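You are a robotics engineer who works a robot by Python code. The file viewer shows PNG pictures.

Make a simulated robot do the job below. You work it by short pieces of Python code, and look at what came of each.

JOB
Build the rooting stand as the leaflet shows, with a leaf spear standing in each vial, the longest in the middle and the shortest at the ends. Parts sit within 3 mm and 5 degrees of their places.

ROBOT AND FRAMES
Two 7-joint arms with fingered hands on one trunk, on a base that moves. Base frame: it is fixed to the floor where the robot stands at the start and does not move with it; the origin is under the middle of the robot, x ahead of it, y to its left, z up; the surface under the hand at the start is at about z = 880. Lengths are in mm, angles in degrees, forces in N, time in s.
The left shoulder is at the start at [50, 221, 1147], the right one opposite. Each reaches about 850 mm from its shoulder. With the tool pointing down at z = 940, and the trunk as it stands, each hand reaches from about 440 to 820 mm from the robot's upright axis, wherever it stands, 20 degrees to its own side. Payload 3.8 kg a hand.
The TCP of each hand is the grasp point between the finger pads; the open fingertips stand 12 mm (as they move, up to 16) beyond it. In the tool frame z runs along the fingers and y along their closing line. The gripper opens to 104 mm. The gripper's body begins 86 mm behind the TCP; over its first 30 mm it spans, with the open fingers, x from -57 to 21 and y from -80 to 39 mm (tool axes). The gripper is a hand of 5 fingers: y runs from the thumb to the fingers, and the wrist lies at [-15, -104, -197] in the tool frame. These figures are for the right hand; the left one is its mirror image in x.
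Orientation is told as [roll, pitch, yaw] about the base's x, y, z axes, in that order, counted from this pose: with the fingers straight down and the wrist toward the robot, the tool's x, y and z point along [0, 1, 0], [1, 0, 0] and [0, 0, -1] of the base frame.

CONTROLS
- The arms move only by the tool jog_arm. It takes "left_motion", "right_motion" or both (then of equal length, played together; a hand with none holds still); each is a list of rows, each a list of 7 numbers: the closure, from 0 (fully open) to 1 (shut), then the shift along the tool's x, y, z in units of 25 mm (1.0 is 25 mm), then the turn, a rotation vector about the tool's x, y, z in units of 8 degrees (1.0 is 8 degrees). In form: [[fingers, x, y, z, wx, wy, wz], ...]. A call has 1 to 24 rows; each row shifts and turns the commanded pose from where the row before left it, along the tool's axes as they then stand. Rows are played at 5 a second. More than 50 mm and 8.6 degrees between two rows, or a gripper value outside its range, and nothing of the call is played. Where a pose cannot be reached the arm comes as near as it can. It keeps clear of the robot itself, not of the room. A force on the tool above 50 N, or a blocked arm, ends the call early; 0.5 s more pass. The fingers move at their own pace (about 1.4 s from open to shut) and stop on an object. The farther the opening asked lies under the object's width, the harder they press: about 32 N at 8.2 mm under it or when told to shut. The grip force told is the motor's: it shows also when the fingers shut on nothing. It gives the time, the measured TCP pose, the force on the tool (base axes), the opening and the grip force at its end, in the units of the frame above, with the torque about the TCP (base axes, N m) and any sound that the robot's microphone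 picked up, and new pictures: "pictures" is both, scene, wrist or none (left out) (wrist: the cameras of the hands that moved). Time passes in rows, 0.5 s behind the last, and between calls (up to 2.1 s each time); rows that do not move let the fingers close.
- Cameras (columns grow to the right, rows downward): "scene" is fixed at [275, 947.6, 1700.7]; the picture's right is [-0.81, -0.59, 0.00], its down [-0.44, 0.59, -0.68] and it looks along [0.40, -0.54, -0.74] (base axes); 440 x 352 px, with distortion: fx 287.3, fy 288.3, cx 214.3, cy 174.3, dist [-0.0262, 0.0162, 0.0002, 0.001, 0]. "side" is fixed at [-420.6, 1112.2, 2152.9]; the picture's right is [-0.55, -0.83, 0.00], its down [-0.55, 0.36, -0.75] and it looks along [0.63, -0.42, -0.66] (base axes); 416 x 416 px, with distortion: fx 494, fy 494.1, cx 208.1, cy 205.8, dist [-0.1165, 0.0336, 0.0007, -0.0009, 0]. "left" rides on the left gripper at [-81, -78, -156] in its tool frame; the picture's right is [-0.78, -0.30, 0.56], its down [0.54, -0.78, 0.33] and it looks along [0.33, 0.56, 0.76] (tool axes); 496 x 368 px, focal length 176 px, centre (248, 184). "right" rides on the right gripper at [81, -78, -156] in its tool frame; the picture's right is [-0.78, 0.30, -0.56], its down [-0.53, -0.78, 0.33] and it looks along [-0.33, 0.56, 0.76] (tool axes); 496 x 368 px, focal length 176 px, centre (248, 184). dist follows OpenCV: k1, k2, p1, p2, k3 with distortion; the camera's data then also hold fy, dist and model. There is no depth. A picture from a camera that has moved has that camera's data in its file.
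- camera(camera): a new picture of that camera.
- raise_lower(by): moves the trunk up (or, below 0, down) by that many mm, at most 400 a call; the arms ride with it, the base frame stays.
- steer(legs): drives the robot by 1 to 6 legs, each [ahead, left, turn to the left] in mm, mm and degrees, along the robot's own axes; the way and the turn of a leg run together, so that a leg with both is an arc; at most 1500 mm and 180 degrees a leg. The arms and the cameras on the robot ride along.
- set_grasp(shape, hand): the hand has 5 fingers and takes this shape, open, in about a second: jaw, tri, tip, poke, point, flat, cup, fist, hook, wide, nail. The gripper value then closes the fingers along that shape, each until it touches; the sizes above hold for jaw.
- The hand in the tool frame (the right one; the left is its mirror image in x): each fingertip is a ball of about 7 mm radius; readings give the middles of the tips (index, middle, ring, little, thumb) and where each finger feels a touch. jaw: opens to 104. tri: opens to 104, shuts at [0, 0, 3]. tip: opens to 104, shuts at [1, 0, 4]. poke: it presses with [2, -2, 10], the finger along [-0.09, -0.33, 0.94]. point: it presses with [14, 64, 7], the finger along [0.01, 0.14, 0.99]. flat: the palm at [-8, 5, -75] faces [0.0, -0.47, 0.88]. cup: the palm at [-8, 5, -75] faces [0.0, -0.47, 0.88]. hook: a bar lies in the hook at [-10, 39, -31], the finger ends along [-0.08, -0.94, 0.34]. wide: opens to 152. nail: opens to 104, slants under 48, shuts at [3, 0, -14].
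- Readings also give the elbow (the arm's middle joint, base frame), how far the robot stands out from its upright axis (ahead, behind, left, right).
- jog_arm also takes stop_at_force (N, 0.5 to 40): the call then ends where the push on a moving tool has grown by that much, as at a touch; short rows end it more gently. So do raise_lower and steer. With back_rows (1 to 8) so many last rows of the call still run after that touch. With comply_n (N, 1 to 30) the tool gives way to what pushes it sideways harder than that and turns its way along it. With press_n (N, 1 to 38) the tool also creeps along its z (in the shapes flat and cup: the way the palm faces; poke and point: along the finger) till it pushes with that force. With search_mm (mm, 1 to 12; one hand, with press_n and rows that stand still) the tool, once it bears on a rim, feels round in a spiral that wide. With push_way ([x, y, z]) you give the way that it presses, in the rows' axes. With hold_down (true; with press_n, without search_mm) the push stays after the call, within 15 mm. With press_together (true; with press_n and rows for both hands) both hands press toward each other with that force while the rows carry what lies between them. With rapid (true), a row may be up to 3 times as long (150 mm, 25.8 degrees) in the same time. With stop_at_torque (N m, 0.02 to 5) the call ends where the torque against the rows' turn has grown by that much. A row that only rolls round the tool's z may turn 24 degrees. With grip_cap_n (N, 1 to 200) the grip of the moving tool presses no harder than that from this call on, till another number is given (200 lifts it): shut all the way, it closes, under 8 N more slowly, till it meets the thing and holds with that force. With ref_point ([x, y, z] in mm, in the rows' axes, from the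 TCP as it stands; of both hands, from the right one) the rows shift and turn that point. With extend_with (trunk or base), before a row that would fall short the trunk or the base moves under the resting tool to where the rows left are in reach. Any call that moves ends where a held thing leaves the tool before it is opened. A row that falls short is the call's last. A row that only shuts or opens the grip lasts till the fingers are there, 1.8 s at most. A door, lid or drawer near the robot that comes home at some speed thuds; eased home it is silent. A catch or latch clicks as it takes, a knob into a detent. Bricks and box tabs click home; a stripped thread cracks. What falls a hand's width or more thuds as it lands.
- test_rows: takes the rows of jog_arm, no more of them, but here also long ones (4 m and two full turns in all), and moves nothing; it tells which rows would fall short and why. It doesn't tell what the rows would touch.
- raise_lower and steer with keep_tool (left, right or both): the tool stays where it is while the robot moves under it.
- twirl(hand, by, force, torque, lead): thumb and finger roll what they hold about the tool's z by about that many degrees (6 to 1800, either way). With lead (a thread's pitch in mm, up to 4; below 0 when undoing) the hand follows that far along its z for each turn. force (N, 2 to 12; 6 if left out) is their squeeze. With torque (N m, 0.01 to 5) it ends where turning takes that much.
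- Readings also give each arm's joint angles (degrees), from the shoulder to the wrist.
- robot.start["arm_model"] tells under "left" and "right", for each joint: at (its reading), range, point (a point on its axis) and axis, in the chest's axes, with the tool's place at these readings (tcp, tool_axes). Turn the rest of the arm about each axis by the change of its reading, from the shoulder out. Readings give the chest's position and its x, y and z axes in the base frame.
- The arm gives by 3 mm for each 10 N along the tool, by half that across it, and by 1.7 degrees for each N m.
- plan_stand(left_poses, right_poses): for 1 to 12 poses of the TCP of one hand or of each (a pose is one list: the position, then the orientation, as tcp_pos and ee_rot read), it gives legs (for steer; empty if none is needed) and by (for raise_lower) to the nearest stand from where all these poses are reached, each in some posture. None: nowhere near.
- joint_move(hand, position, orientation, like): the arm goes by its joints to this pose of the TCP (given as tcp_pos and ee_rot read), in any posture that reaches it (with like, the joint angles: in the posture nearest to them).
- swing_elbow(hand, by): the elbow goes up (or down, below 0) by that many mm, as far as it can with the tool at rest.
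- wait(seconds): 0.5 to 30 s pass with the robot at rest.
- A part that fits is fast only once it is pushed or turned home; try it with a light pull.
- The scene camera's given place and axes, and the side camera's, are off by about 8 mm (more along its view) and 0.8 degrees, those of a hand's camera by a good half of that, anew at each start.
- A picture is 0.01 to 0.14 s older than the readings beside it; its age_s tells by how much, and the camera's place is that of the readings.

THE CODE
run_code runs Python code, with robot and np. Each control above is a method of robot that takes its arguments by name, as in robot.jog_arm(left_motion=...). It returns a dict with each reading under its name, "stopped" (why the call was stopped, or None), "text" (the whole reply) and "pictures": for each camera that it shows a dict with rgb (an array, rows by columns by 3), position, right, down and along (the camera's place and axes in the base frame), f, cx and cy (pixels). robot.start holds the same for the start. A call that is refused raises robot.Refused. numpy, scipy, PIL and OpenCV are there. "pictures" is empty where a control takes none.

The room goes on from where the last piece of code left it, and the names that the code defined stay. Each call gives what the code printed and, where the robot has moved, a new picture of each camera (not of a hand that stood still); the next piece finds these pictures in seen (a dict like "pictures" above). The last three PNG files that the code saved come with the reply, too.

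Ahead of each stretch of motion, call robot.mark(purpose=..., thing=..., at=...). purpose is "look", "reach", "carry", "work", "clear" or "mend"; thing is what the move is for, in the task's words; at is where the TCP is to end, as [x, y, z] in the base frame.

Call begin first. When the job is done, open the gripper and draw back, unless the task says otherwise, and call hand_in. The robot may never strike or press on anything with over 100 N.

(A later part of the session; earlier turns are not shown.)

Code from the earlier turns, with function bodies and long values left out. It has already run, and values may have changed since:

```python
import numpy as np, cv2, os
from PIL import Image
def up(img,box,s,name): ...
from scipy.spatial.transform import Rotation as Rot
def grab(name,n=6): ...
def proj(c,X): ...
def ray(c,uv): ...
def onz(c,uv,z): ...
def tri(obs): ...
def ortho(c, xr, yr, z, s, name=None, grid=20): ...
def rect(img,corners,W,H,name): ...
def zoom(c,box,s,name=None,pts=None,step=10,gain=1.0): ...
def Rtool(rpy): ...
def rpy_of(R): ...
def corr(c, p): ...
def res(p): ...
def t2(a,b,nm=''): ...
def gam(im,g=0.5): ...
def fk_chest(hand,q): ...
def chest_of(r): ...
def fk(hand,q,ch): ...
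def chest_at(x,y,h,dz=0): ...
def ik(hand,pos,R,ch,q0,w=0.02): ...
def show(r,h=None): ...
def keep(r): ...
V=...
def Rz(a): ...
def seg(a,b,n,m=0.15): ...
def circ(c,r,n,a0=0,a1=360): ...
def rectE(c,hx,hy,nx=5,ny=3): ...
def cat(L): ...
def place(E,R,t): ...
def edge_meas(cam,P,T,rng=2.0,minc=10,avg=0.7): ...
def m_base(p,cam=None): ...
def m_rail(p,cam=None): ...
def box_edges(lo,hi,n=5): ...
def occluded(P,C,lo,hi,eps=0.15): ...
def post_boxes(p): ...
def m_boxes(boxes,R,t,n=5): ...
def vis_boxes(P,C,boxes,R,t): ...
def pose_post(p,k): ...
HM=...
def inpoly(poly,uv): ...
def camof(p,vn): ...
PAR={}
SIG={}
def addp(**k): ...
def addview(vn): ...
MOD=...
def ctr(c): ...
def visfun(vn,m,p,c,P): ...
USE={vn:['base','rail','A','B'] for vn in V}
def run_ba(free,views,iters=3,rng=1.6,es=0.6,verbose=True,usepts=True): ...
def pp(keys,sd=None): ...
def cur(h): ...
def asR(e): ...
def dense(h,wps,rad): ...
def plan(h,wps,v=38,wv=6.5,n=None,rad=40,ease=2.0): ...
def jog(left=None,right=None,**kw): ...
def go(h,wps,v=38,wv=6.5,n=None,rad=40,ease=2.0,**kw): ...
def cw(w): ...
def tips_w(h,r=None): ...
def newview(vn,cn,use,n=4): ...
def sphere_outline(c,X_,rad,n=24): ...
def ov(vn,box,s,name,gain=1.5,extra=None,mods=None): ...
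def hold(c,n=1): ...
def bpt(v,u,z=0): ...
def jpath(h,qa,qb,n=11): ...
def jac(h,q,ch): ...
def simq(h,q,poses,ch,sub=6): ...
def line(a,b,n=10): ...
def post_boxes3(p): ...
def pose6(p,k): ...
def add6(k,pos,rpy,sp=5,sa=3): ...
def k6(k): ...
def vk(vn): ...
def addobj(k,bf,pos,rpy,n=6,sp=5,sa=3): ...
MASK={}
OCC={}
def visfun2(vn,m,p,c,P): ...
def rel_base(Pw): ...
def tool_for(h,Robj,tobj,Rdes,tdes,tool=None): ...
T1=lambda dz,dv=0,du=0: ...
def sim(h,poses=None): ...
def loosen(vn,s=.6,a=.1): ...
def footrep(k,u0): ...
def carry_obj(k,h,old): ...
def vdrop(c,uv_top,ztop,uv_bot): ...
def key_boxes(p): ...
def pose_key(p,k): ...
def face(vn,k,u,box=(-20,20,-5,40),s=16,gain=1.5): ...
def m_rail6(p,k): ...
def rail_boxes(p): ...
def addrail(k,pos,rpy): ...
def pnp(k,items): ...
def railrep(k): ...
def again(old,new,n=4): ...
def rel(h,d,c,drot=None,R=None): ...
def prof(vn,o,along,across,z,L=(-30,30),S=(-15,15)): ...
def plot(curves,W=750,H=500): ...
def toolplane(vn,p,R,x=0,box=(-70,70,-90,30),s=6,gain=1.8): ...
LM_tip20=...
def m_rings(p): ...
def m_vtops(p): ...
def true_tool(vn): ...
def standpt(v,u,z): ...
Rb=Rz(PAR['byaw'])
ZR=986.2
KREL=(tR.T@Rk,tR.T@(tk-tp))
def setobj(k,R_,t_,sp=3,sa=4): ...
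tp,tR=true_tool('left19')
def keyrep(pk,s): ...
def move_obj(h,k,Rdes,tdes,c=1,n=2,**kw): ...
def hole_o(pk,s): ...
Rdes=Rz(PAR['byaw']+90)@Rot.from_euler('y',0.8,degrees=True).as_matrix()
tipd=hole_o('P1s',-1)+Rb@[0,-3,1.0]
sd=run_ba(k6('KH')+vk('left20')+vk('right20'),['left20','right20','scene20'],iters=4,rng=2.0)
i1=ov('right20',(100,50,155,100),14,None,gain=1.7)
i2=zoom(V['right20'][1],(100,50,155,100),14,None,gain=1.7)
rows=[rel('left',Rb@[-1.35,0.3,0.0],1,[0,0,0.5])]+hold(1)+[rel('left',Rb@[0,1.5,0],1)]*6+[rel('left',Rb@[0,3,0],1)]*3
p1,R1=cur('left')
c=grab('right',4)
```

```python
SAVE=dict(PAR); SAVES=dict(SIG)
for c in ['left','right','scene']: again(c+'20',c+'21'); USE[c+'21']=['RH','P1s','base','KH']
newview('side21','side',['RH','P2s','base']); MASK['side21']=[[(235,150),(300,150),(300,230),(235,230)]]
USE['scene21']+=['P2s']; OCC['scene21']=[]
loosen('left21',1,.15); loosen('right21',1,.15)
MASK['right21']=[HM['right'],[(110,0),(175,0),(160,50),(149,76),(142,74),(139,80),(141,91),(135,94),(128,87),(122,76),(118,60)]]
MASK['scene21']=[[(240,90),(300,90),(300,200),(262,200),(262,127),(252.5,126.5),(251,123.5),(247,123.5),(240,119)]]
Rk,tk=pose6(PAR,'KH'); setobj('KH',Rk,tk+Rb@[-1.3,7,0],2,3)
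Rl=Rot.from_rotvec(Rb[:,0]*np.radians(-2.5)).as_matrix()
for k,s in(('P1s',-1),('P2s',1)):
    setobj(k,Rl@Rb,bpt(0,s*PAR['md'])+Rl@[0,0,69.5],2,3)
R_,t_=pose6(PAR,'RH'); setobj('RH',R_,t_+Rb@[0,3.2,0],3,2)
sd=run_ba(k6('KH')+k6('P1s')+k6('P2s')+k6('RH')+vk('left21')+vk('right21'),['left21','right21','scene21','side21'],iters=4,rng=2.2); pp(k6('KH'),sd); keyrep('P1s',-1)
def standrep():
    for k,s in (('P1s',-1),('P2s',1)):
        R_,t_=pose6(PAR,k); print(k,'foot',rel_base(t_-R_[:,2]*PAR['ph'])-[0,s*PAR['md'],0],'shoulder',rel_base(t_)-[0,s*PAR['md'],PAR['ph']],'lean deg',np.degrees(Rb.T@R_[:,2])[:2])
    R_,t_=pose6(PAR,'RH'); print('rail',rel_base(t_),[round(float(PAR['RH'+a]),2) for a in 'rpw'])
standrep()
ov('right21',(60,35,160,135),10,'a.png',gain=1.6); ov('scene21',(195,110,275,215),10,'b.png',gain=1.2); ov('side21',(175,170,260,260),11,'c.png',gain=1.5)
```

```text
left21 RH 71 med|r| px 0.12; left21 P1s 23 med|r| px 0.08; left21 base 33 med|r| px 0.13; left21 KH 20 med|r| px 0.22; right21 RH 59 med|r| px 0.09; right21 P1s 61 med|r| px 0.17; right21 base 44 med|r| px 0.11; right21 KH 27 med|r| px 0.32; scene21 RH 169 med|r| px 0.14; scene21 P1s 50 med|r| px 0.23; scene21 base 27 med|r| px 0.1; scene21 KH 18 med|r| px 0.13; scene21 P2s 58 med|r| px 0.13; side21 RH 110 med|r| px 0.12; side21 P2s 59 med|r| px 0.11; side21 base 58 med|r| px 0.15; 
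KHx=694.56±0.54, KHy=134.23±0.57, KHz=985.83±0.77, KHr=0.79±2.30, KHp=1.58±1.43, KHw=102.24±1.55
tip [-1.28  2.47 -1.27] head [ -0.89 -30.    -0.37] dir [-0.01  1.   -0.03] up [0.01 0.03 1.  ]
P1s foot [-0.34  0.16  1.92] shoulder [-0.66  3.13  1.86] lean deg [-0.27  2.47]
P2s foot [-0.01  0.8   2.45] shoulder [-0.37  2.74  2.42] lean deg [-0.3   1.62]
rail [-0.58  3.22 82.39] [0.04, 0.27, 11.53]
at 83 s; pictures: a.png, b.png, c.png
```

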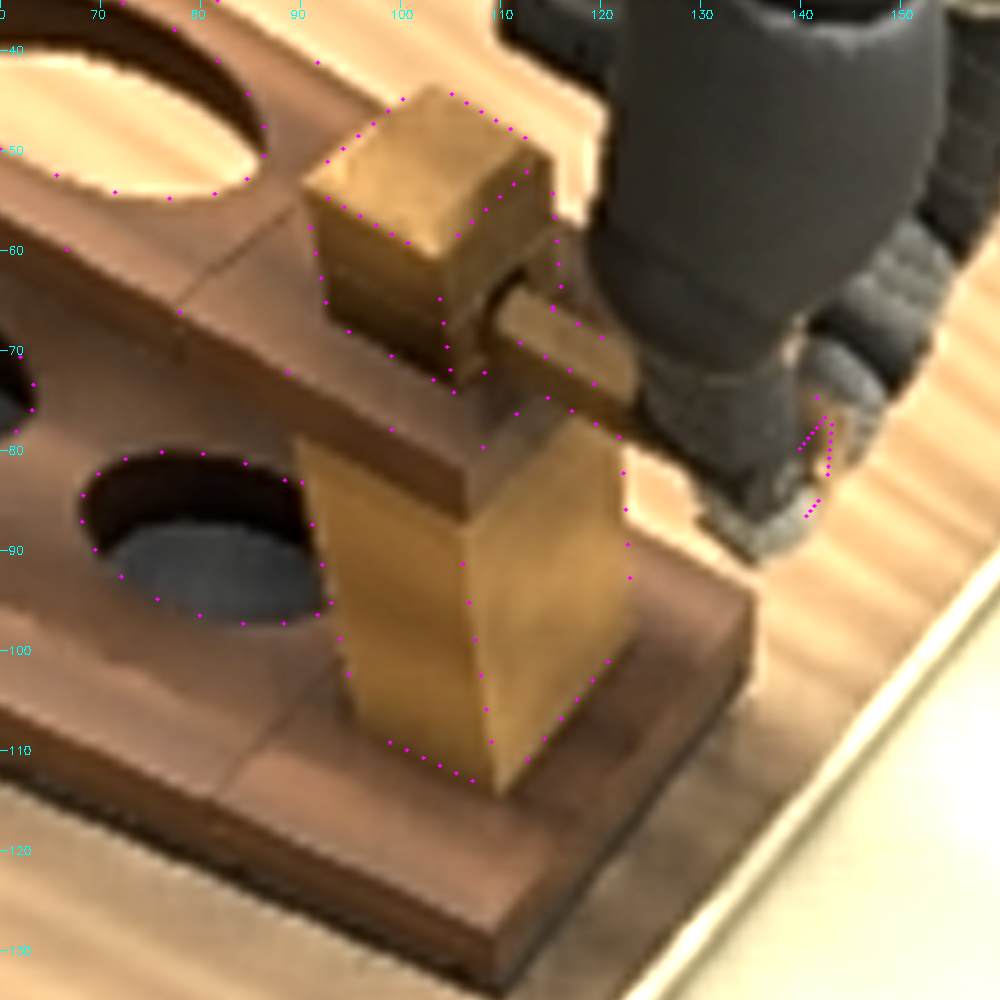

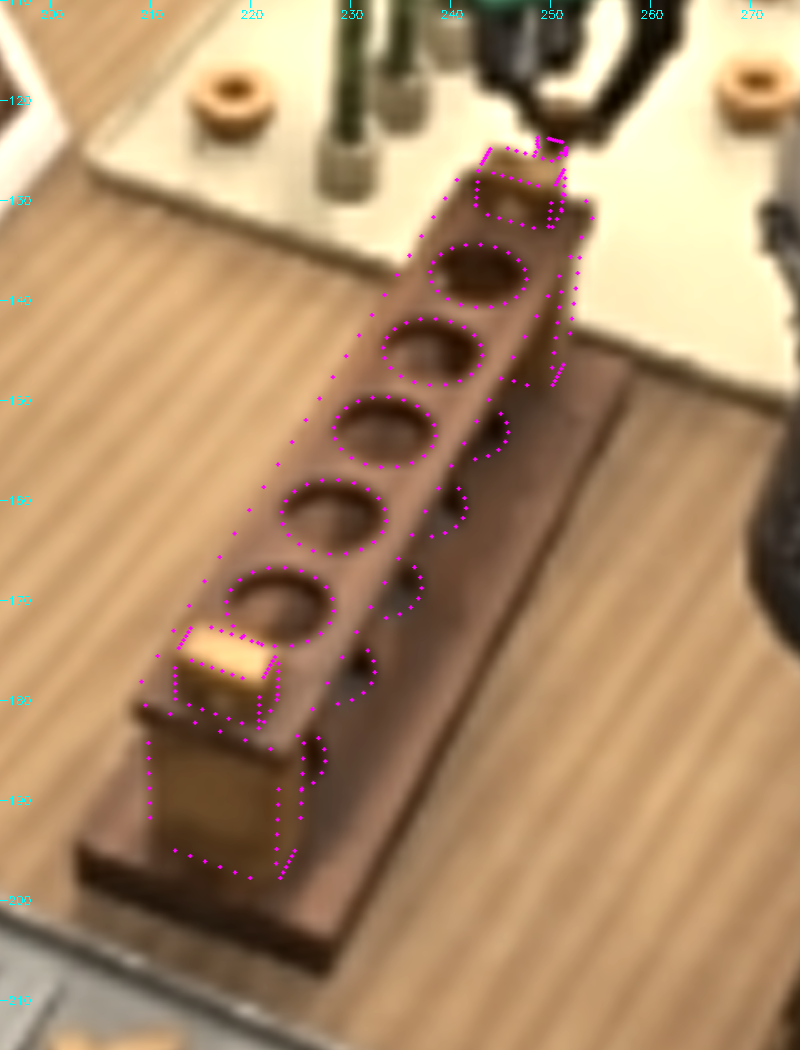

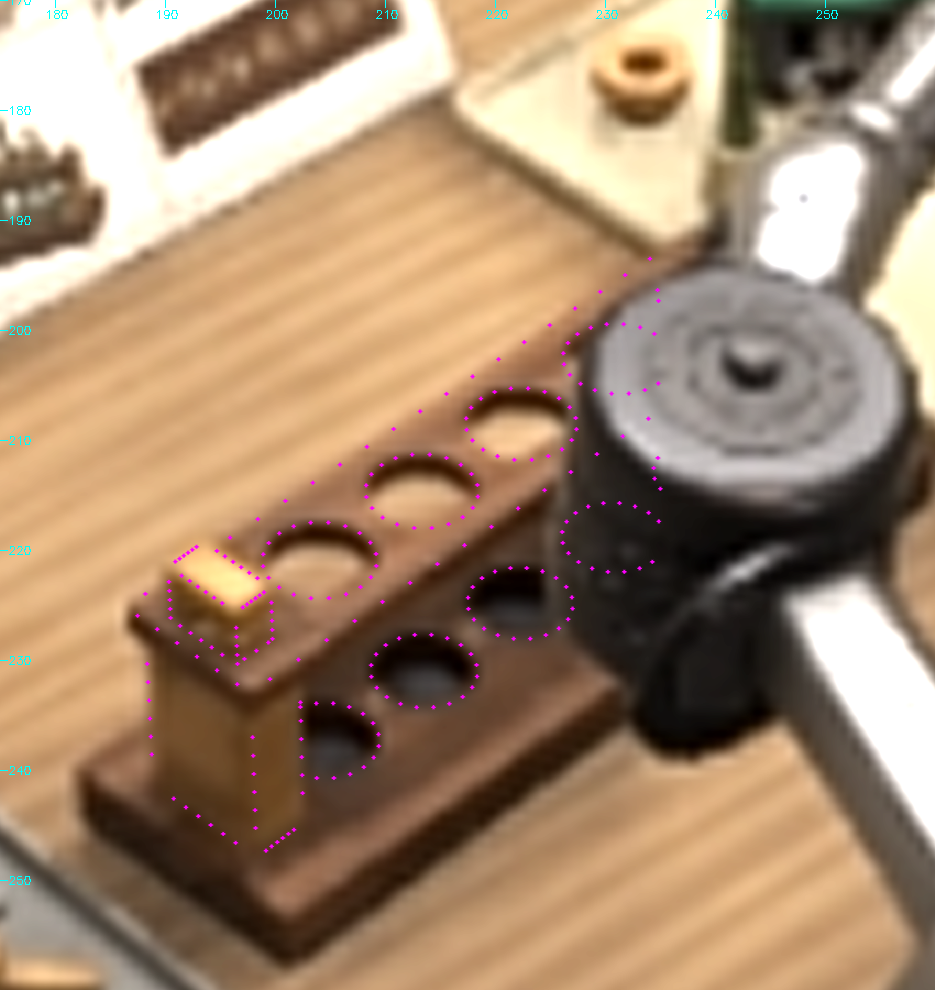

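```python
robot.mark(purpose='mend',thing='key',at=[float(x) for x in cur('left')[0]+Rb@[0,30,1]])
r=jog(left=[rel('left',Rb@[0.3,-2.5,0.9],1),rel('left',Rb@[0.2,-1.0,0.4],1)]+hold(1,3))
c=grab('right',6); zoom(c,(90,45,155,100),16,'a.png',gain=1.7)
```

```text
left pos [699.2, 124.6, 1001.0] rot [1.1, 0.5, 8.8] F [0.5, 0.2, 0.4] T [0.01, 0.02, -0.02] w 10.3 gf 16.9
   q [104.8, -11.3, -88.8, 60.9, 60.5, -83.5, 73.8] el [426.5, 401.3, 1181.1] tips [[-3.1, 11.5, 4.3], [9.4, -3.4, -59.1], [25.3, -3.5, -64.9], [37.0, -6.1, -70.9], [-1.3, -13.6, 3.2]]
{'left_mean force': [0.14, -0.17, -0.03], 'left_touch': [[-3.1, 6.8, 3.6], None, None, None, [-1.5, -8.7, 2.8]], 'right_mean force': [0.04, -0.03, 0.02], "left joints allow a turn about the tool's z of": [90.0, -20.0]}
at 84 s; pictures: scene, left, side, a.png
```

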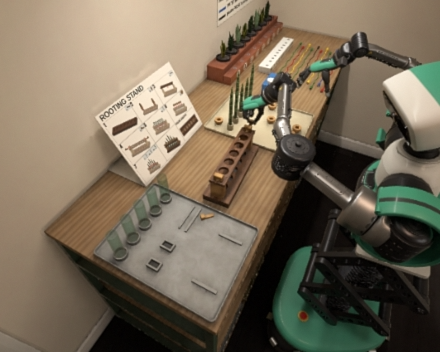

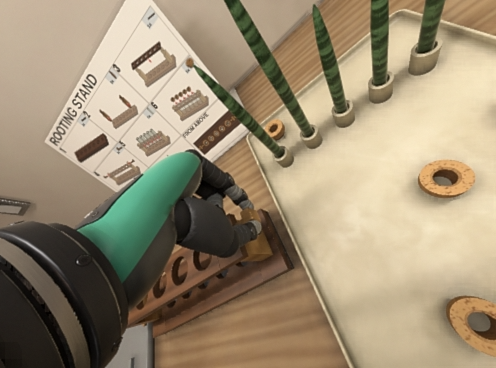

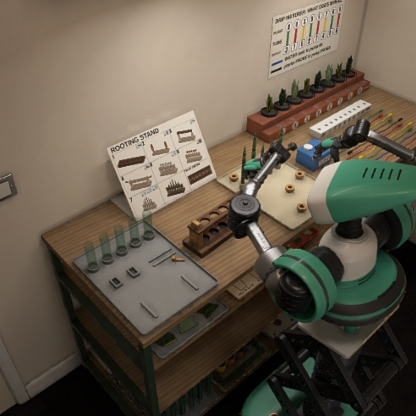

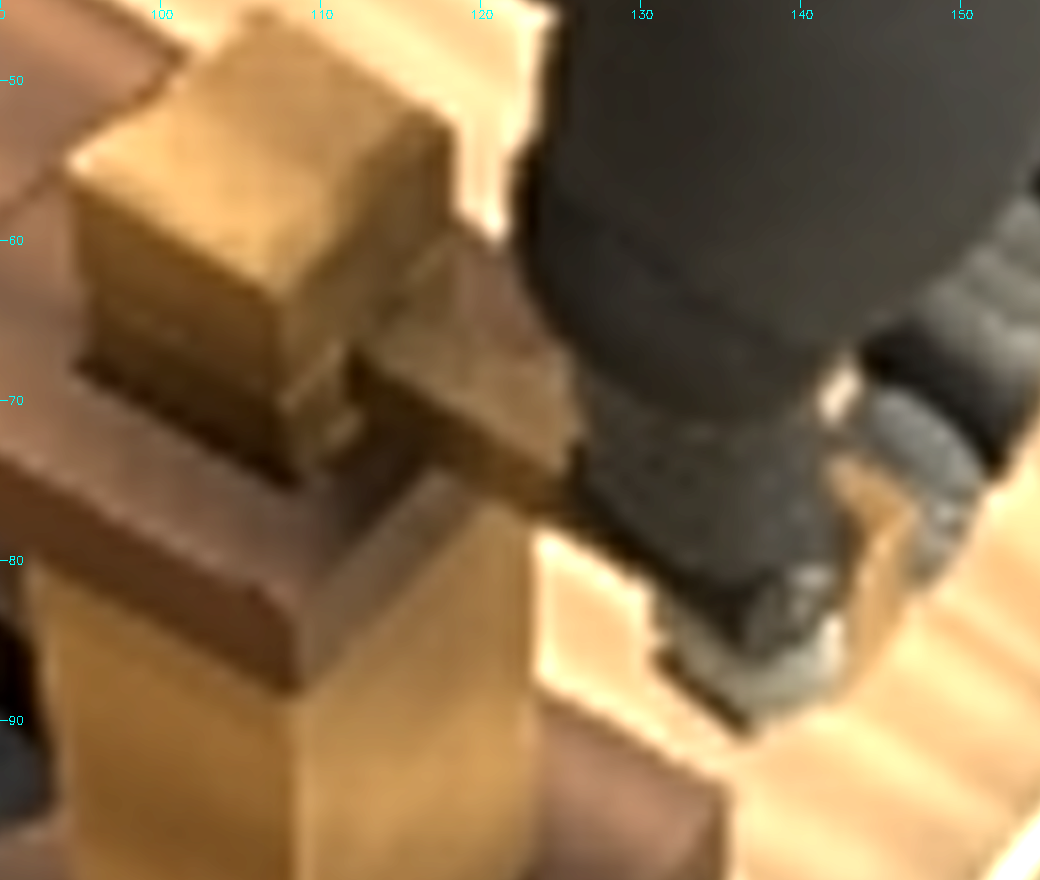

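```python
robot.mark(purpose='work',thing='key',at=[float(x) for x in cur('left')[0]+Rb@[0,29,0]])
p1,R1=cur('left')
r=jog(left=[rel('left',Rb@[0,1.5,-0.05],1)]*5,stop_at_force=2.2); print(Rb.T@(cur('left')[0]-p1))
c=grab('right',4); zoom(c,(85,40,150,95),16,'a.png',gain=1.7)
```

```text
left pos [698.1, 131.6, 1000.7] rot [1.1, 0.5, 8.9] F [-0.8, 0.0, 0.0] T [0.01, 0.0, 0.02] w 10.3 gf 18.0
   q [104.6, -9.5, -88.7, 63.4, 60.3, -83.8, 74.5] el [427.0, 411.1, 1178.7] tips [[-3.1, 11.5, 4.3], [9.4, -3.4, -59.1], [25.3, -3.5, -64.9], [37.0, -6.1, -70.9], [-1.3, -14.0, 3.5]]
{'left_touch': [[-2.9, 7.4, 3.4], None, None, None, [-0.9, -8.5, 2.8]], "left joints allow a turn about the tool's z of": [100.0, -20.0]}
[ 0.32  7.08 -0.3 ]
at 85 s; pictures: scene, left, side, a.png
```

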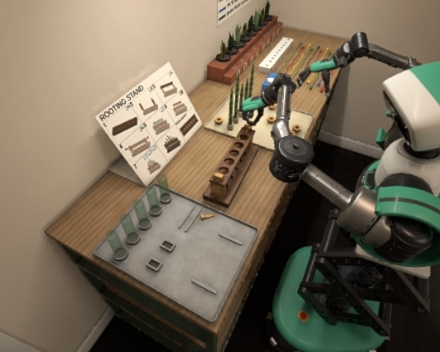

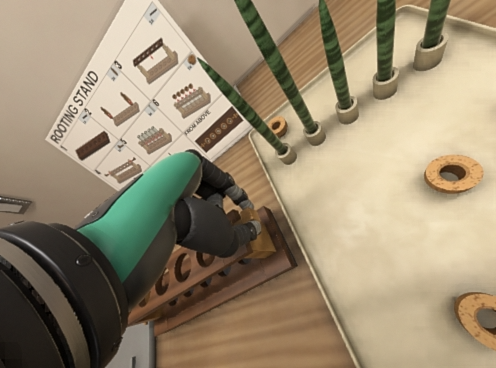

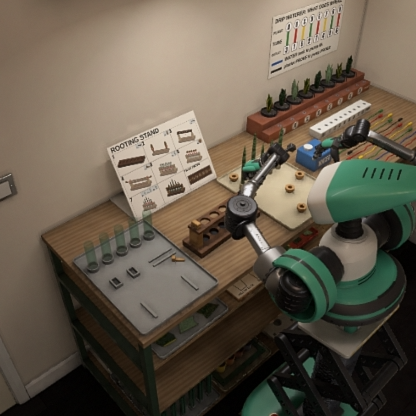

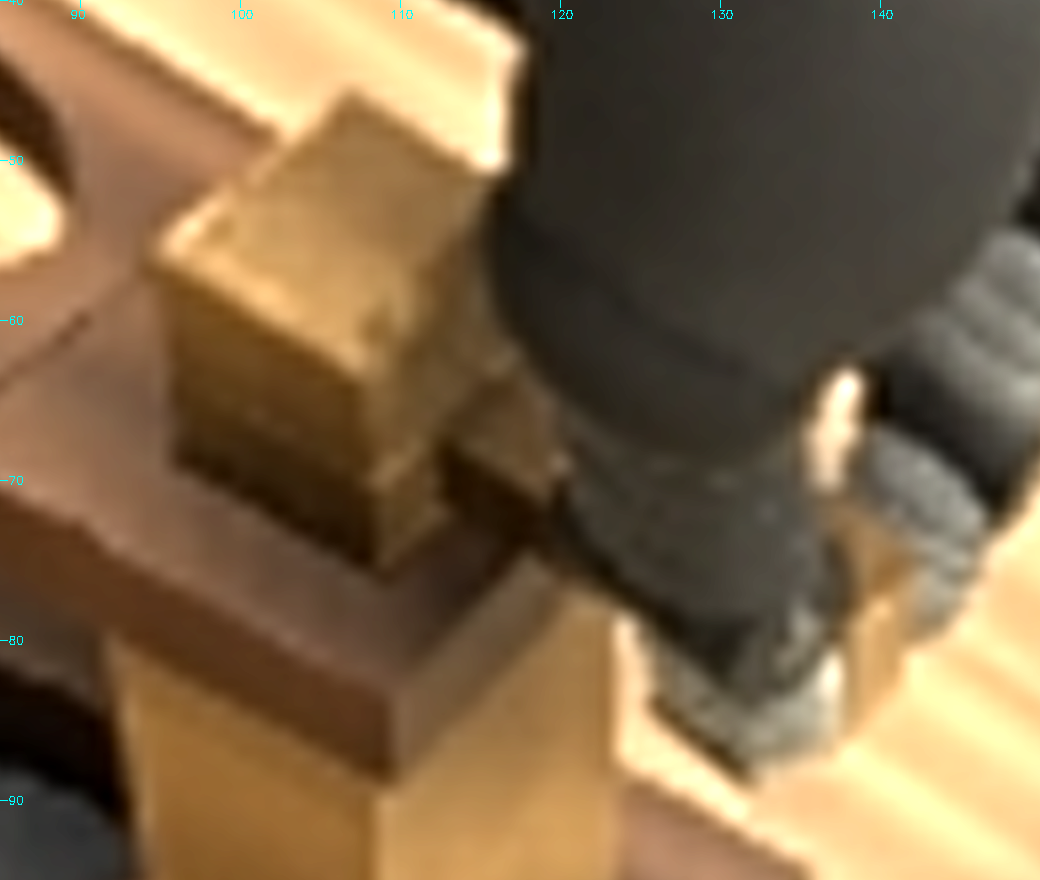

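```python
p1,R1=cur('left')
r=jog(left=[rel('left',Rb@[0,3.0,0],1)]*5+[rel('left',Rb@[0,2.0,0],1)]*2+hold(1,3),stop_at_force=2.5); print(Rb.T@(cur('left')[0]-p1))
c=grab('right',4); zoom(c,(75,35,150,100),14,'a.png',gain=1.7); c=grab('left',4); zoom(c,(205,185,295,275),11,'b.png',gain=1.7);  c=grab('scene',4); zoom(c,(228,108,268,148),22,'c.png',gain=1.2)
```

```text
left pos [693.4, 150.4, 1000.5] rot [1.1, 0.5, 8.8] F [0.0, -0.3, 0.8] T [-0.01, -0.02, 0.01] w 10.9 gf 18.2
   q [104.4, -5.1, -88.4, 69.0, 59.9, -84.6, 75.3] el [428.2, 432.7, 1177.1] tips [[-3.1, 11.5, 4.3], [9.4, -3.4, -59.1], [25.3, -3.5, -64.9], [37.0, -6.1, -70.9], [-1.9, -13.5, 2.7]]
{'left_mean force': [0.18, -0.46, 0.79], 'left_touch': [[-3.0, 7.2, 5.2], None, None, None, [-1.8, -8.6, 2.7]], 'right_mean force': [0.05, -0.06, -0.08], "left joints allow a turn about the tool's z of": [100.0, -30.0]}
[-0.84 19.36 -0.2 ]
at 87 s; pictures: scene, left, side, a.png, b.png, c.png
```

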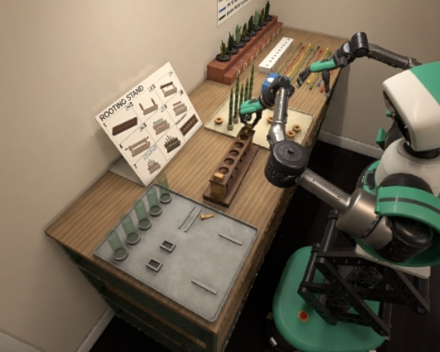

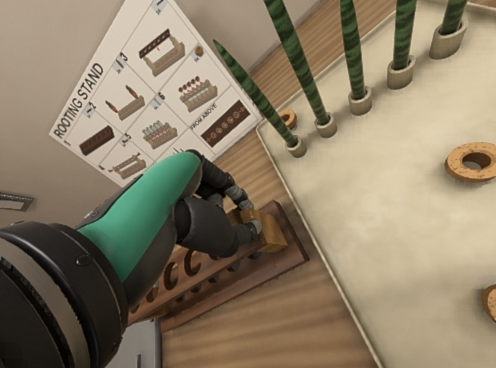

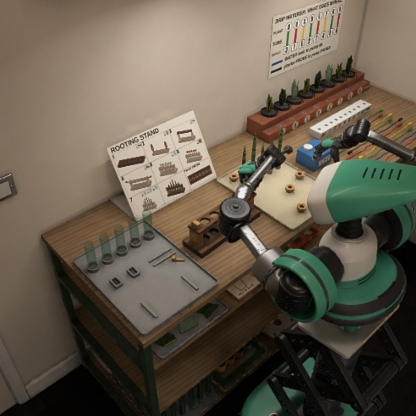

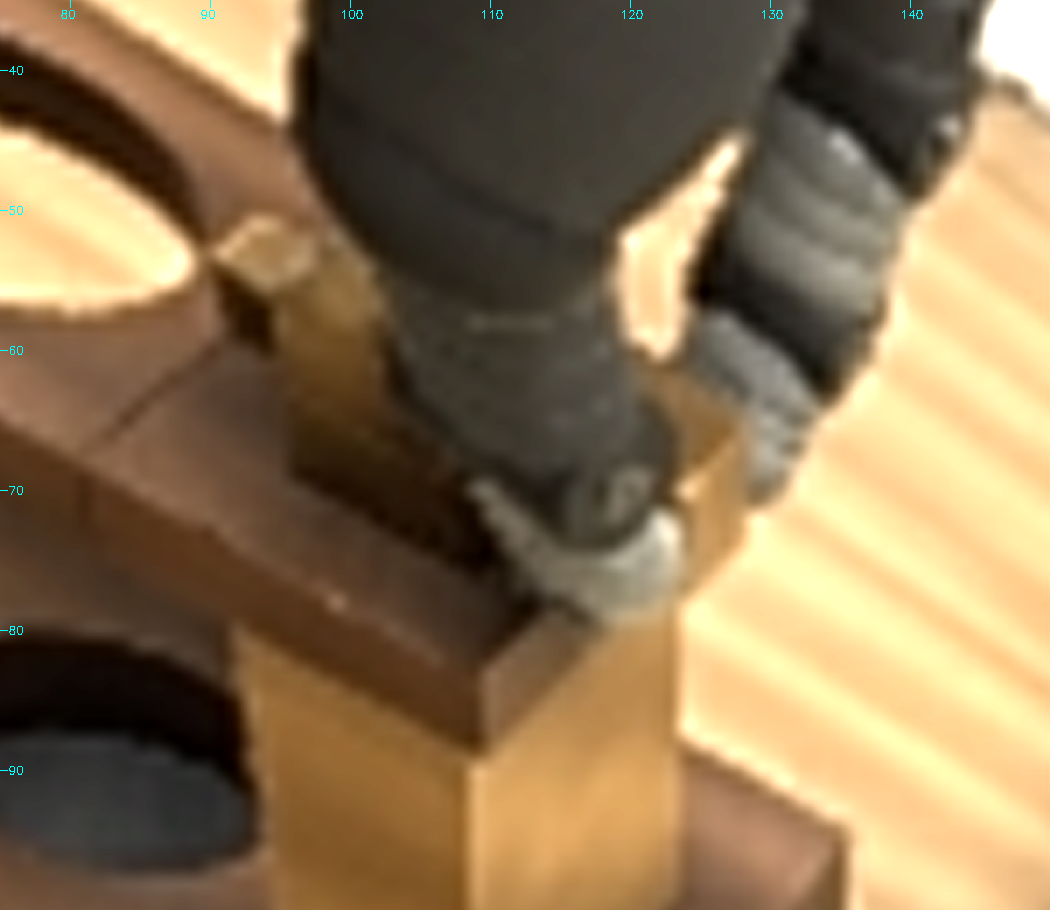

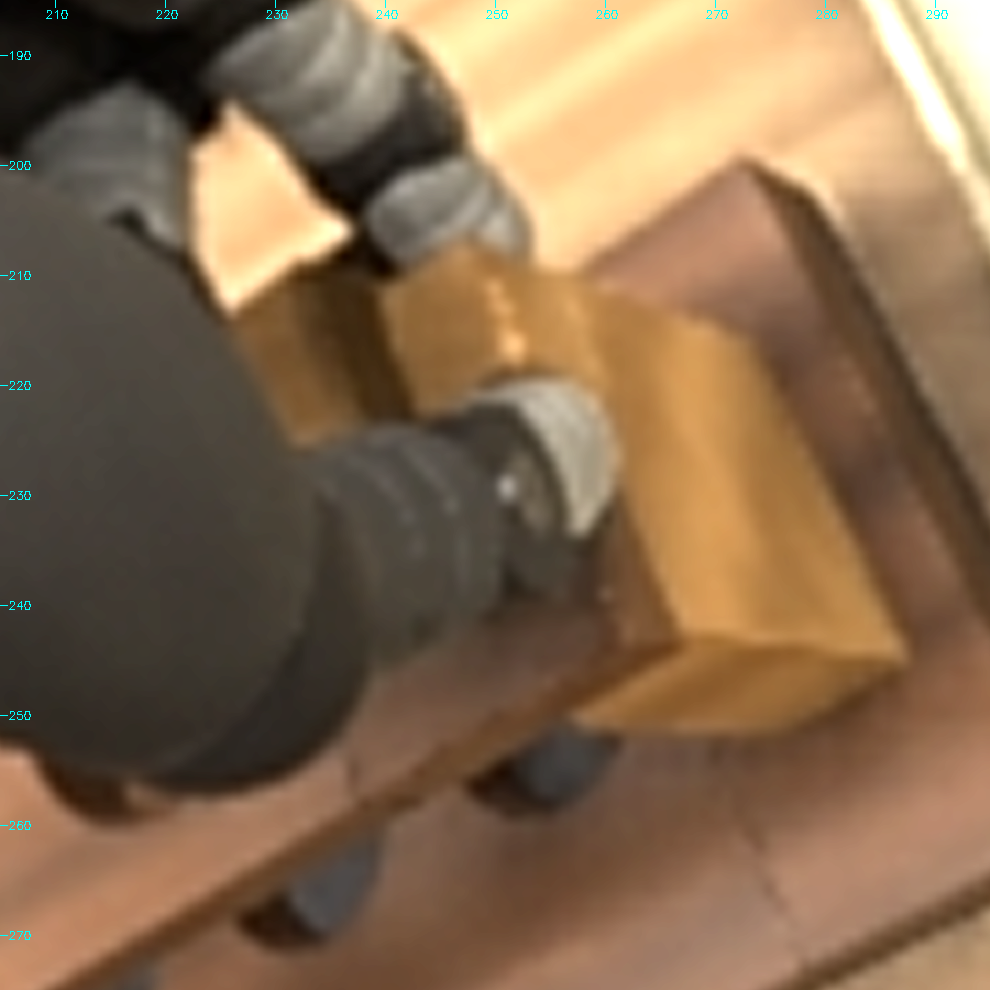

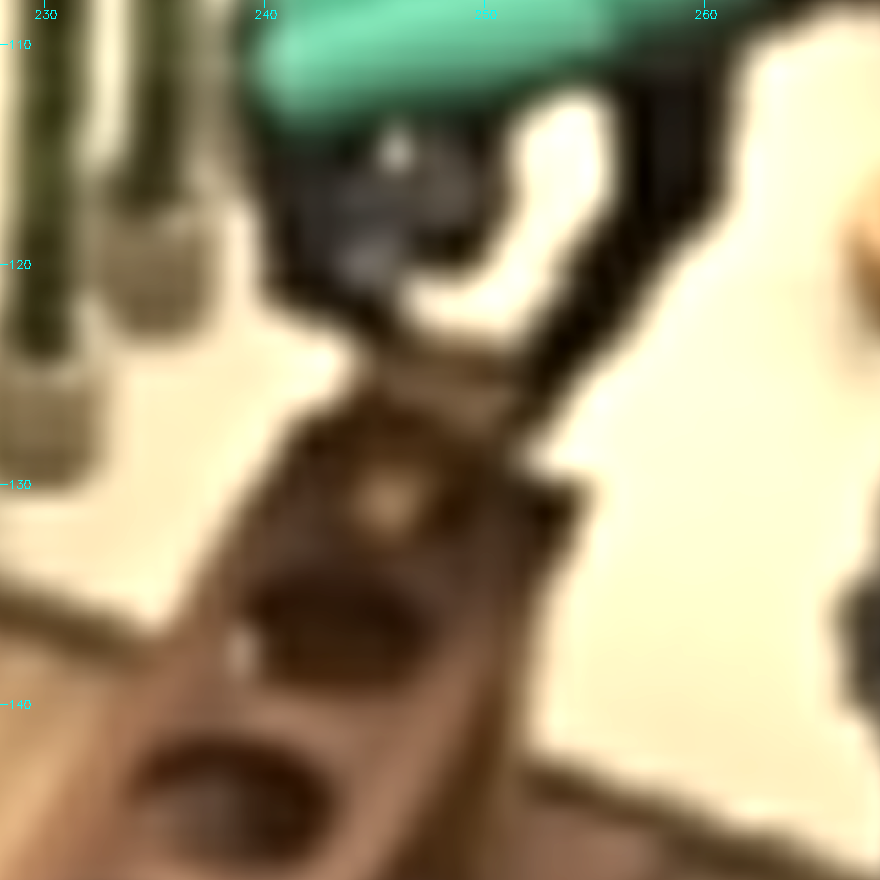

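```python
for k in ['P1s','P2s','RH']:
    for a in k6(k): PAR[a]=SAVE[a]; SIG[a]=(SAVE[a],1.5)
for c in ['left','right','scene']: again(c+'21',c+'22')
loosen('left22',1,.15); loosen('right22',1,.15)
MASK['right22']=[HM['right'],[(95,0),(150,0),(143,50),(131,72),(128,64),(122,60),(123,80),(118,81),(108,72),(103,56),(96,46)]]
MASK['scene22']=[[(236,90),(300,90),(300,200),(262,200),(262,127),(252.5,129.5),(251,124),(244,124),(238,122)]]
setobj('KH',Rz(PAR['byaw']+90),hole_o('P1s',-1)+Rb@[0,-4,0.4],3,2)
sd=run_ba(k6('KH')+k6('P1s')+k6('RH')+vk('left22')+vk('right22'),['left22','right22','scene22'],iters=4,rng=2.2); pp(k6('KH'),sd); keyrep('P1s',-1); standrep()
i1=ov('right22',(80,40,140,95),13,None,gain=1.7); i2=ov('left22',(220,198,275,253),13,None,gain=1.7); Image.fromarray(np.hstack([i1,i2])).save('a.png')
```

```text
left22 RH 77 med|r| px 0.1; left22 P1s 36 med|r| px 0.16; left22 base 33 med|r| px 0.16; left22 KH 34 med|r| px 0.2; right22 RH 62 med|r| px 0.12; right22 P1s 35 med|r| px 0.17; right22 base 49 med|r| px 0.11; right22 KH 46 med|r| px 0.12; scene22 RH 164 med|r| px 0.17; scene22 P1s 49 med|r| px 0.42; scene22 base 28 med|r| px 0.1; scene22 KH 42 med|r| px 0.51; scene22 P2s 48 med|r| px 0.26; 
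KHx=690.70±0.48, KHy=155.17±0.43, KHz=990.17±0.64, KHr=0.11±1.61, KHp=0.47±0.53, KHw=100.44±0.76
tip [-0.58 26.95  3.7 ] head [-1.22 -5.53  3.97] dir [ 0.02  1.   -0.01] up [0.   0.01 1.  ]
P1s foot [-0.2   0.04  0.68] shoulder [ 0.08 -0.06  0.68] lean deg [ 0.23 -0.08]
P2s foot [0.6  0.27 0.36] shoulder [ 0.41 -0.1   0.36] lean deg [-0.16 -0.31]
rail [-0.39 -0.3  81.77] [0.14, 0.32, 11.57]
at 87 s; pictures: a.png
```

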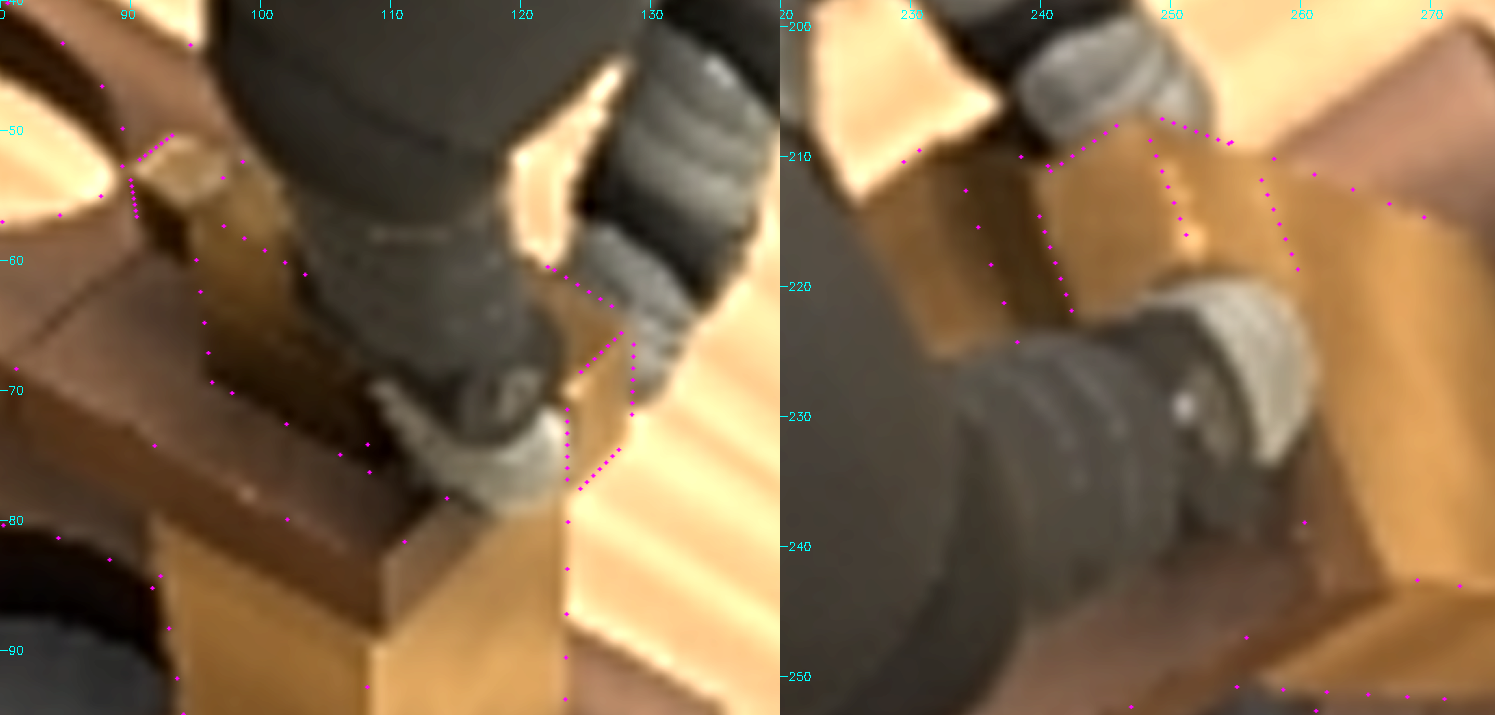

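```python
p1,R1=cur('left')
r=jog(left=[rel('left',Rb@[0,1.5,0],1)]*3+[rel('left',Rb@[0,0.8,0],1)]+hold(1,3),stop_at_force=2.5); print(Rb.T@(cur('left')[0]-p1))
def keyfit(n,old,kk='KH',guess=None,views=('left','right'),more=()):
    for c in views: again(c+old,c+n); loosen(c+n,1,.15) if c in('left','right') else None
    return [c+n for c in views]
vs=keyfit('23','22'); MASK['right23']=[HM['right'],[(90,0),(150,0),(140,50),(128,70),(125,62),(119,58),(120,78),(115,79),(104,70),(99,54),(92,44)]]
setobj('KH',Rz(PAR['byaw']+90),hole_o('P1s',-1)+Rb@[0,0,0.8],3,2); SIG['KHz']=(ZR+0.8,0.3)
sd=run_ba(k6('KH')+k6('P1s')+k6('RH')+vk('left23')+vk('right23'),vs,iters=4,rng=2.2); pp(k6('KH'),sd); keyrep('P1s',-1); standrep()
i1=ov('right23',(75,40,135,95),13,None,gain=1.7); i2=ov('left23',(220,198,275,253),13,None,gain=1.7); Image.fromarray(np.hstack([i1,i2])).save('a.png')
```

```text
left pos [691.7, 156.7, 1001.8] rot [1.1, 0.5, 8.8] F [0.3, -0.5, 1.2] T [0.01, -0.04, 0.04] w 10.9 gf 17.6
   q [104.4, -3.9, -88.3, 70.5, 59.9, -84.8, 75.5] el [430.7, 442.3, 1180.5] tips [[-3.1, 11.5, 4.3], [9.4, -3.4, -59.1], [25.3, -3.5, -64.9], [37.0, -6.1, -70.9], [-2.1, -13.2, 3.6]]
{'left_mean force': [0.67, -0.91, 1.73], 'left_touch': [[-2.8, 6.7, 4.1], None, None, None, [-1.9, -9.2, 2.2]], 'right_mean force': [0.1, -0.08, -0.43], "left joints allow a turn about the tool's z of": [110.0, -40.0]}
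[-0.4   6.51  1.3 ]
left23 RH 74 med|r| px 0.11; left23 P1s 36 med|r| px 0.19; left23 base 34 med|r| px 0.14; left23 KH 34 med|r| px 0.3; right23 RH 57 med|r| px 0.08; right23 P1s 37 med|r| px 0.23; right23 base 47 med|r| px 0.09; right23 KH 39 med|r| px 0.18; 
KHx=691.17±0.48, KHy=162.00±0.37, KHz=987.12±0.29, KHr=0.13±1.69, KHp=0.49±0.55, KHw=100.88±0.90
tip [ 1.38 31.78  0.64] head [ 1.   -0.71  0.92] dir [ 0.01  1.   -0.01] up [0.   0.01 1.  ]
P1s foot [-0.35  0.38  0.16] shoulder [-0.31  1.72  0.15] lean deg [0.03 1.12]
P2s foot [0.6  0.27 0.36] shoulder [ 0.41 -0.1   0.36] lean deg [-0.16 -0.31]
rail [-0.75  1.17 82.01] [-0.01, 0.37, 11.48]
at 89 s; pictures: scene, left, side, a.png
```

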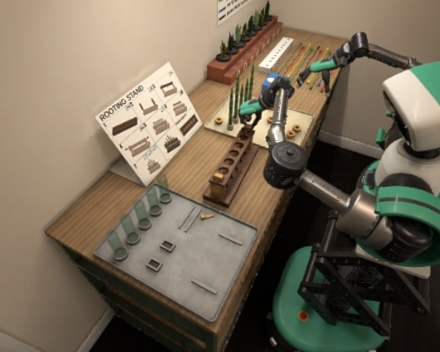

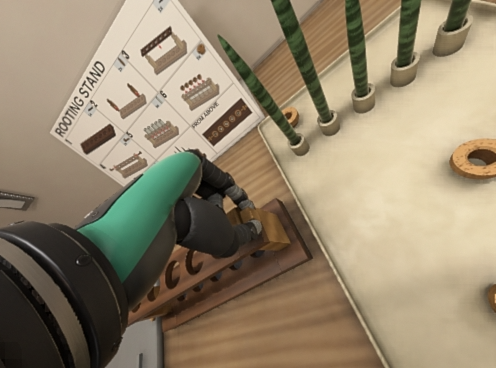

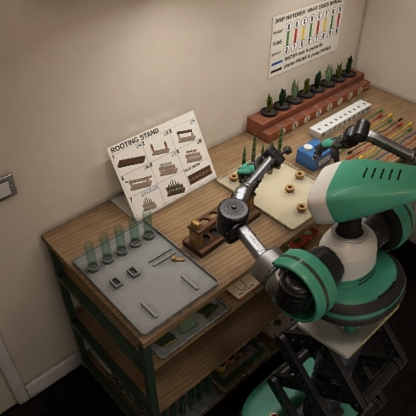

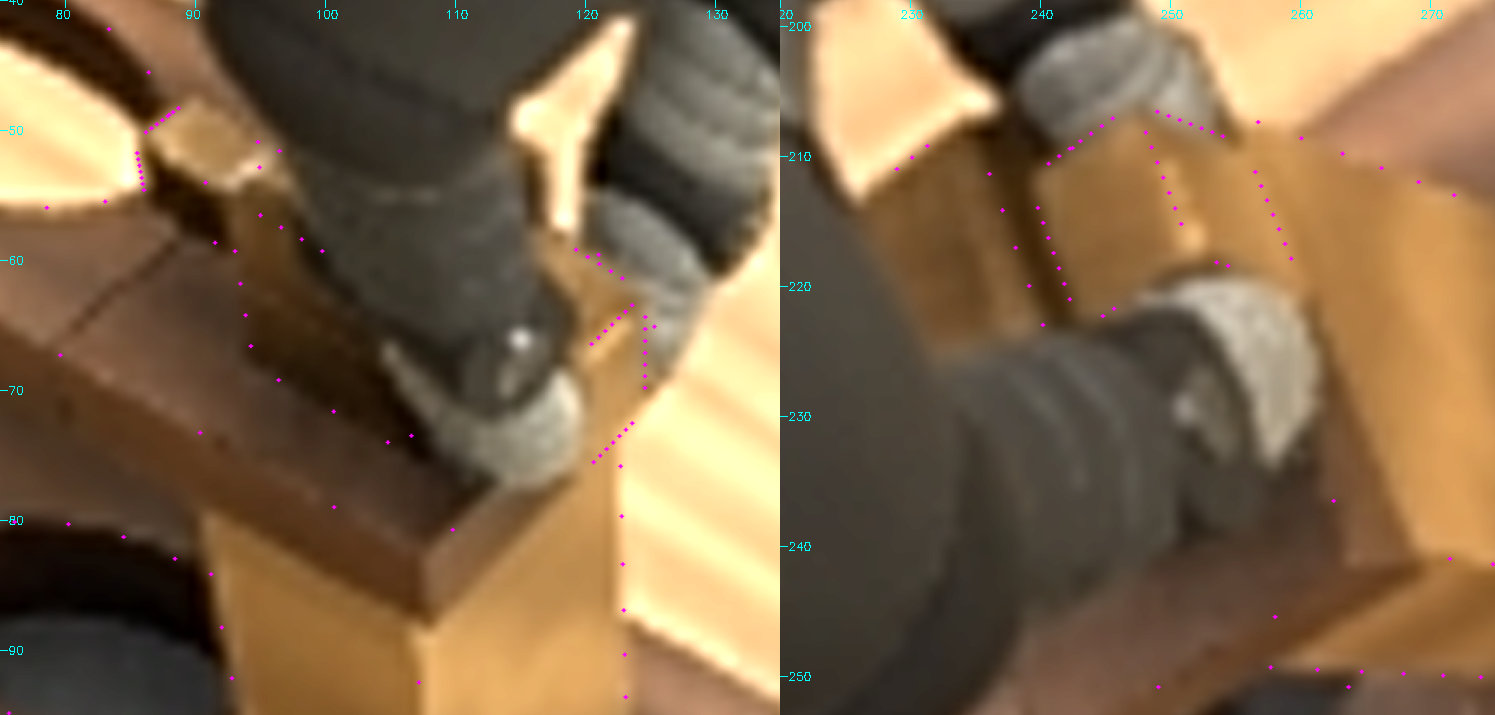

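```python
p,R=cur('left')
robot.mark(purpose='clear',thing='key',at=[float(p[0]),float(p[1]-4),1040])
r=jog(left=hold(cw(28)))
RK1,tK1=pose_key(PAR,'K1')
c=camof(PAR,'left11'); print('bar end in key frame',[(onz(c,uv,891)-tK1)@RK1 for uv in [(322,101.3),(325.5,104.5),(265,143.5),(267.5,146)]])
def Ry(a): return Rot.from_euler('y',a,degrees=True).as_matrix()
Rg=Rtool([0,0,PAR['K1w']+90])@Ry(-15)
gp=tK1+RK1@[-7.2,0,10.8]; tipmid=np.array([-0.6,-0.8,3.8]); tg=gp-Rg@tipmid; print(tg,rpy_of(Rg))
p,R=cur('left')
wps=[(p+Rb@[0,-4,48],None,cw(30)),([625,470,1050],Rtool([0,0,-20])@Ry(-10),cw(26)),(tg+[0,0,70],Rg,cw(24)),(tg+[0,0,20],Rg,cw(24))]
rows=plan('left',wps,v=40,rad=[22,50,25],ease=2.5); print(len(rows)); q=sim('left'); print(np.array([p for p,_ in plan.poses])); print(robot.test_rows(left_motion=rows)['text'])
```

```text
left pos [691.6, 156.8, 1001.3] rot [1.1, 0.5, 8.8] F [0.8, -0.4, -0.5] T [0.0, 0.03, -0.01] w 30.3 gf 0.1
   q [104.3, -3.9, -88.3, 70.5, 59.9, -84.8, 75.6] el [433.2, 438.6, 1179.4] tips [[-0.3, 21.9, 4.2], [8.4, -4.3, -47.9], [24.4, -7.7, -57.0], [36.6, -7.9, -64.0], [0.0, -23.0, 3.9]]
{'left_mean force': [0.16, -0.19, 0.82], 'right_mean force': [0.03, -0.02, 0.1], "left joints allow a turn about the tool's z of": [110.0, -40.0]}
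bar end in key frame [array([-4.93, 39.55,  5.93]), array([ 1.45, 33.5 ,  5.93]), array([-75.15, -29.3 ,   5.93]), array([-68.66, -33.48,   5.93])]
[627.49 540.88 899.39] [-15.     0.   -35.64]
16
q end [ 80.  63. -72.  87. 109. -61. -22.] min [ 80.  -5. -88.  69.  60. -87. -22.] max [108.  63. -70. 106. 109. -61.  75.]
[[ 691.68  156.4  1006.23]
 [ 692.06  154.55 1031.37]
 [ 687.01  178.27 1049.36]
 [ 679.01  215.89 1049.44]
 [ 671.01  253.51 1049.52]
 [ 663.02  291.13 1049.61]
 [ 655.02  328.75 1049.69]
 [ 647.03  366.36 1049.77]
 [ 639.03  403.98 1049.85]
 [ 631.43  441.58 1048.15]
 [ 626.85  476.86 1034.79]
 [ 626.25  505.6  1009.51]
 [ 627.11  530.06  980.77]
 [ 627.48  540.78  948.16]
 [ 627.49  540.88  923.8 ]
 [ 627.49  540.88  919.39]]
every row is in reach
left fingertips at the last pose, as now bent (base frame): [[644.0, 527.0, 916.0], [636.0, 559.0, 964.0], [644.0, 576.0, 968.0], [651.0, 587.0, 972.0], [608.0, 553.0, 917.0]]
at 90 s; pictures: scene, left, side
```

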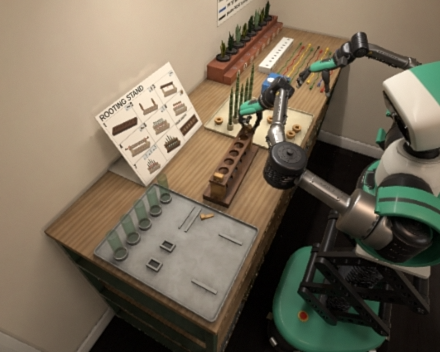

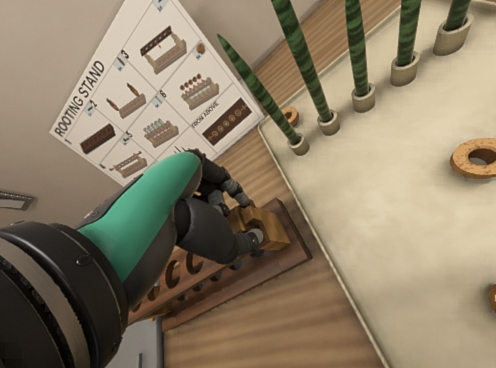

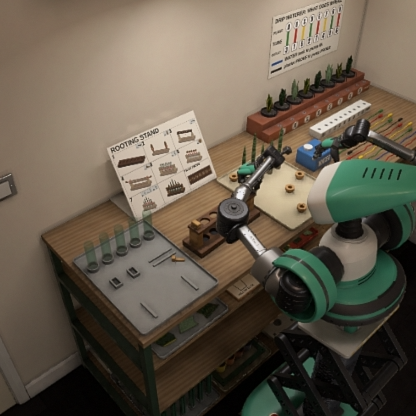

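```python
gp=tK1+RK1@[-7.2,-1.0,11.2]; tg=gp-Rg@tipmid
robot.mark(purpose='reach',thing='key',at=[float(x) for x in tg])
wps=[(p+Rb@[0,-4,48],None,cw(30)),([625,470,1050],Rtool([0,0,-20])@Ry(-10),cw(30)),(tg+[0,0,70],Rg,cw(24)),(tg+[0,0,20],Rg,cw(21))]
rows=plan('left',wps,v=40,rad=[22,50,25],ease=2.5)
for rw in rows:   # one clean step of the opening instead of many tiny ones
    rw[0]=cw(30) if rw[0]<cw(27) else cw(21)
r=jog(left=rows)
newview('left24','left',['K1','rings','P2s','RH','bout']); loosen('left24',1,.15); MASK['left24']=[LM_tip20]
newview('scene24','scene',['RH','P1s','P2s','base']); newview('right24','right',['RH','P1s','base']); loosen('right24',1,.15)
ov('left24',(180,0,496,330),4,'a.png',gain=1.6); zoom(V['right24'][1],(70,35,150,100),14,'b.png',gain=1.4)
```

```text
left pos [625.2, 540.3, 919.2] rot [-15.0, 0.1, -35.8] F [0.7, -0.1, 0.4] T [-0.01, -0.01, 0.0] w 20.7 gf 0.0
   q [80.4, 63.1, -72.7, 88.1, 109.2, -61.4, -22.1] el [257.3, 713.7, 1103.4] tips [[0.0, 16.8, 3.6], [8.9, -4.3, -47.6], [24.8, -7.6, -55.2], [35.5, -7.9, -62.1], [-0.7, -17.7, 2.5]]
{"left joints allow a turn about the tool's z of": [80.0, -190.0]}
at 94 s; pictures: scene, left, side, a.png, b.png
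```

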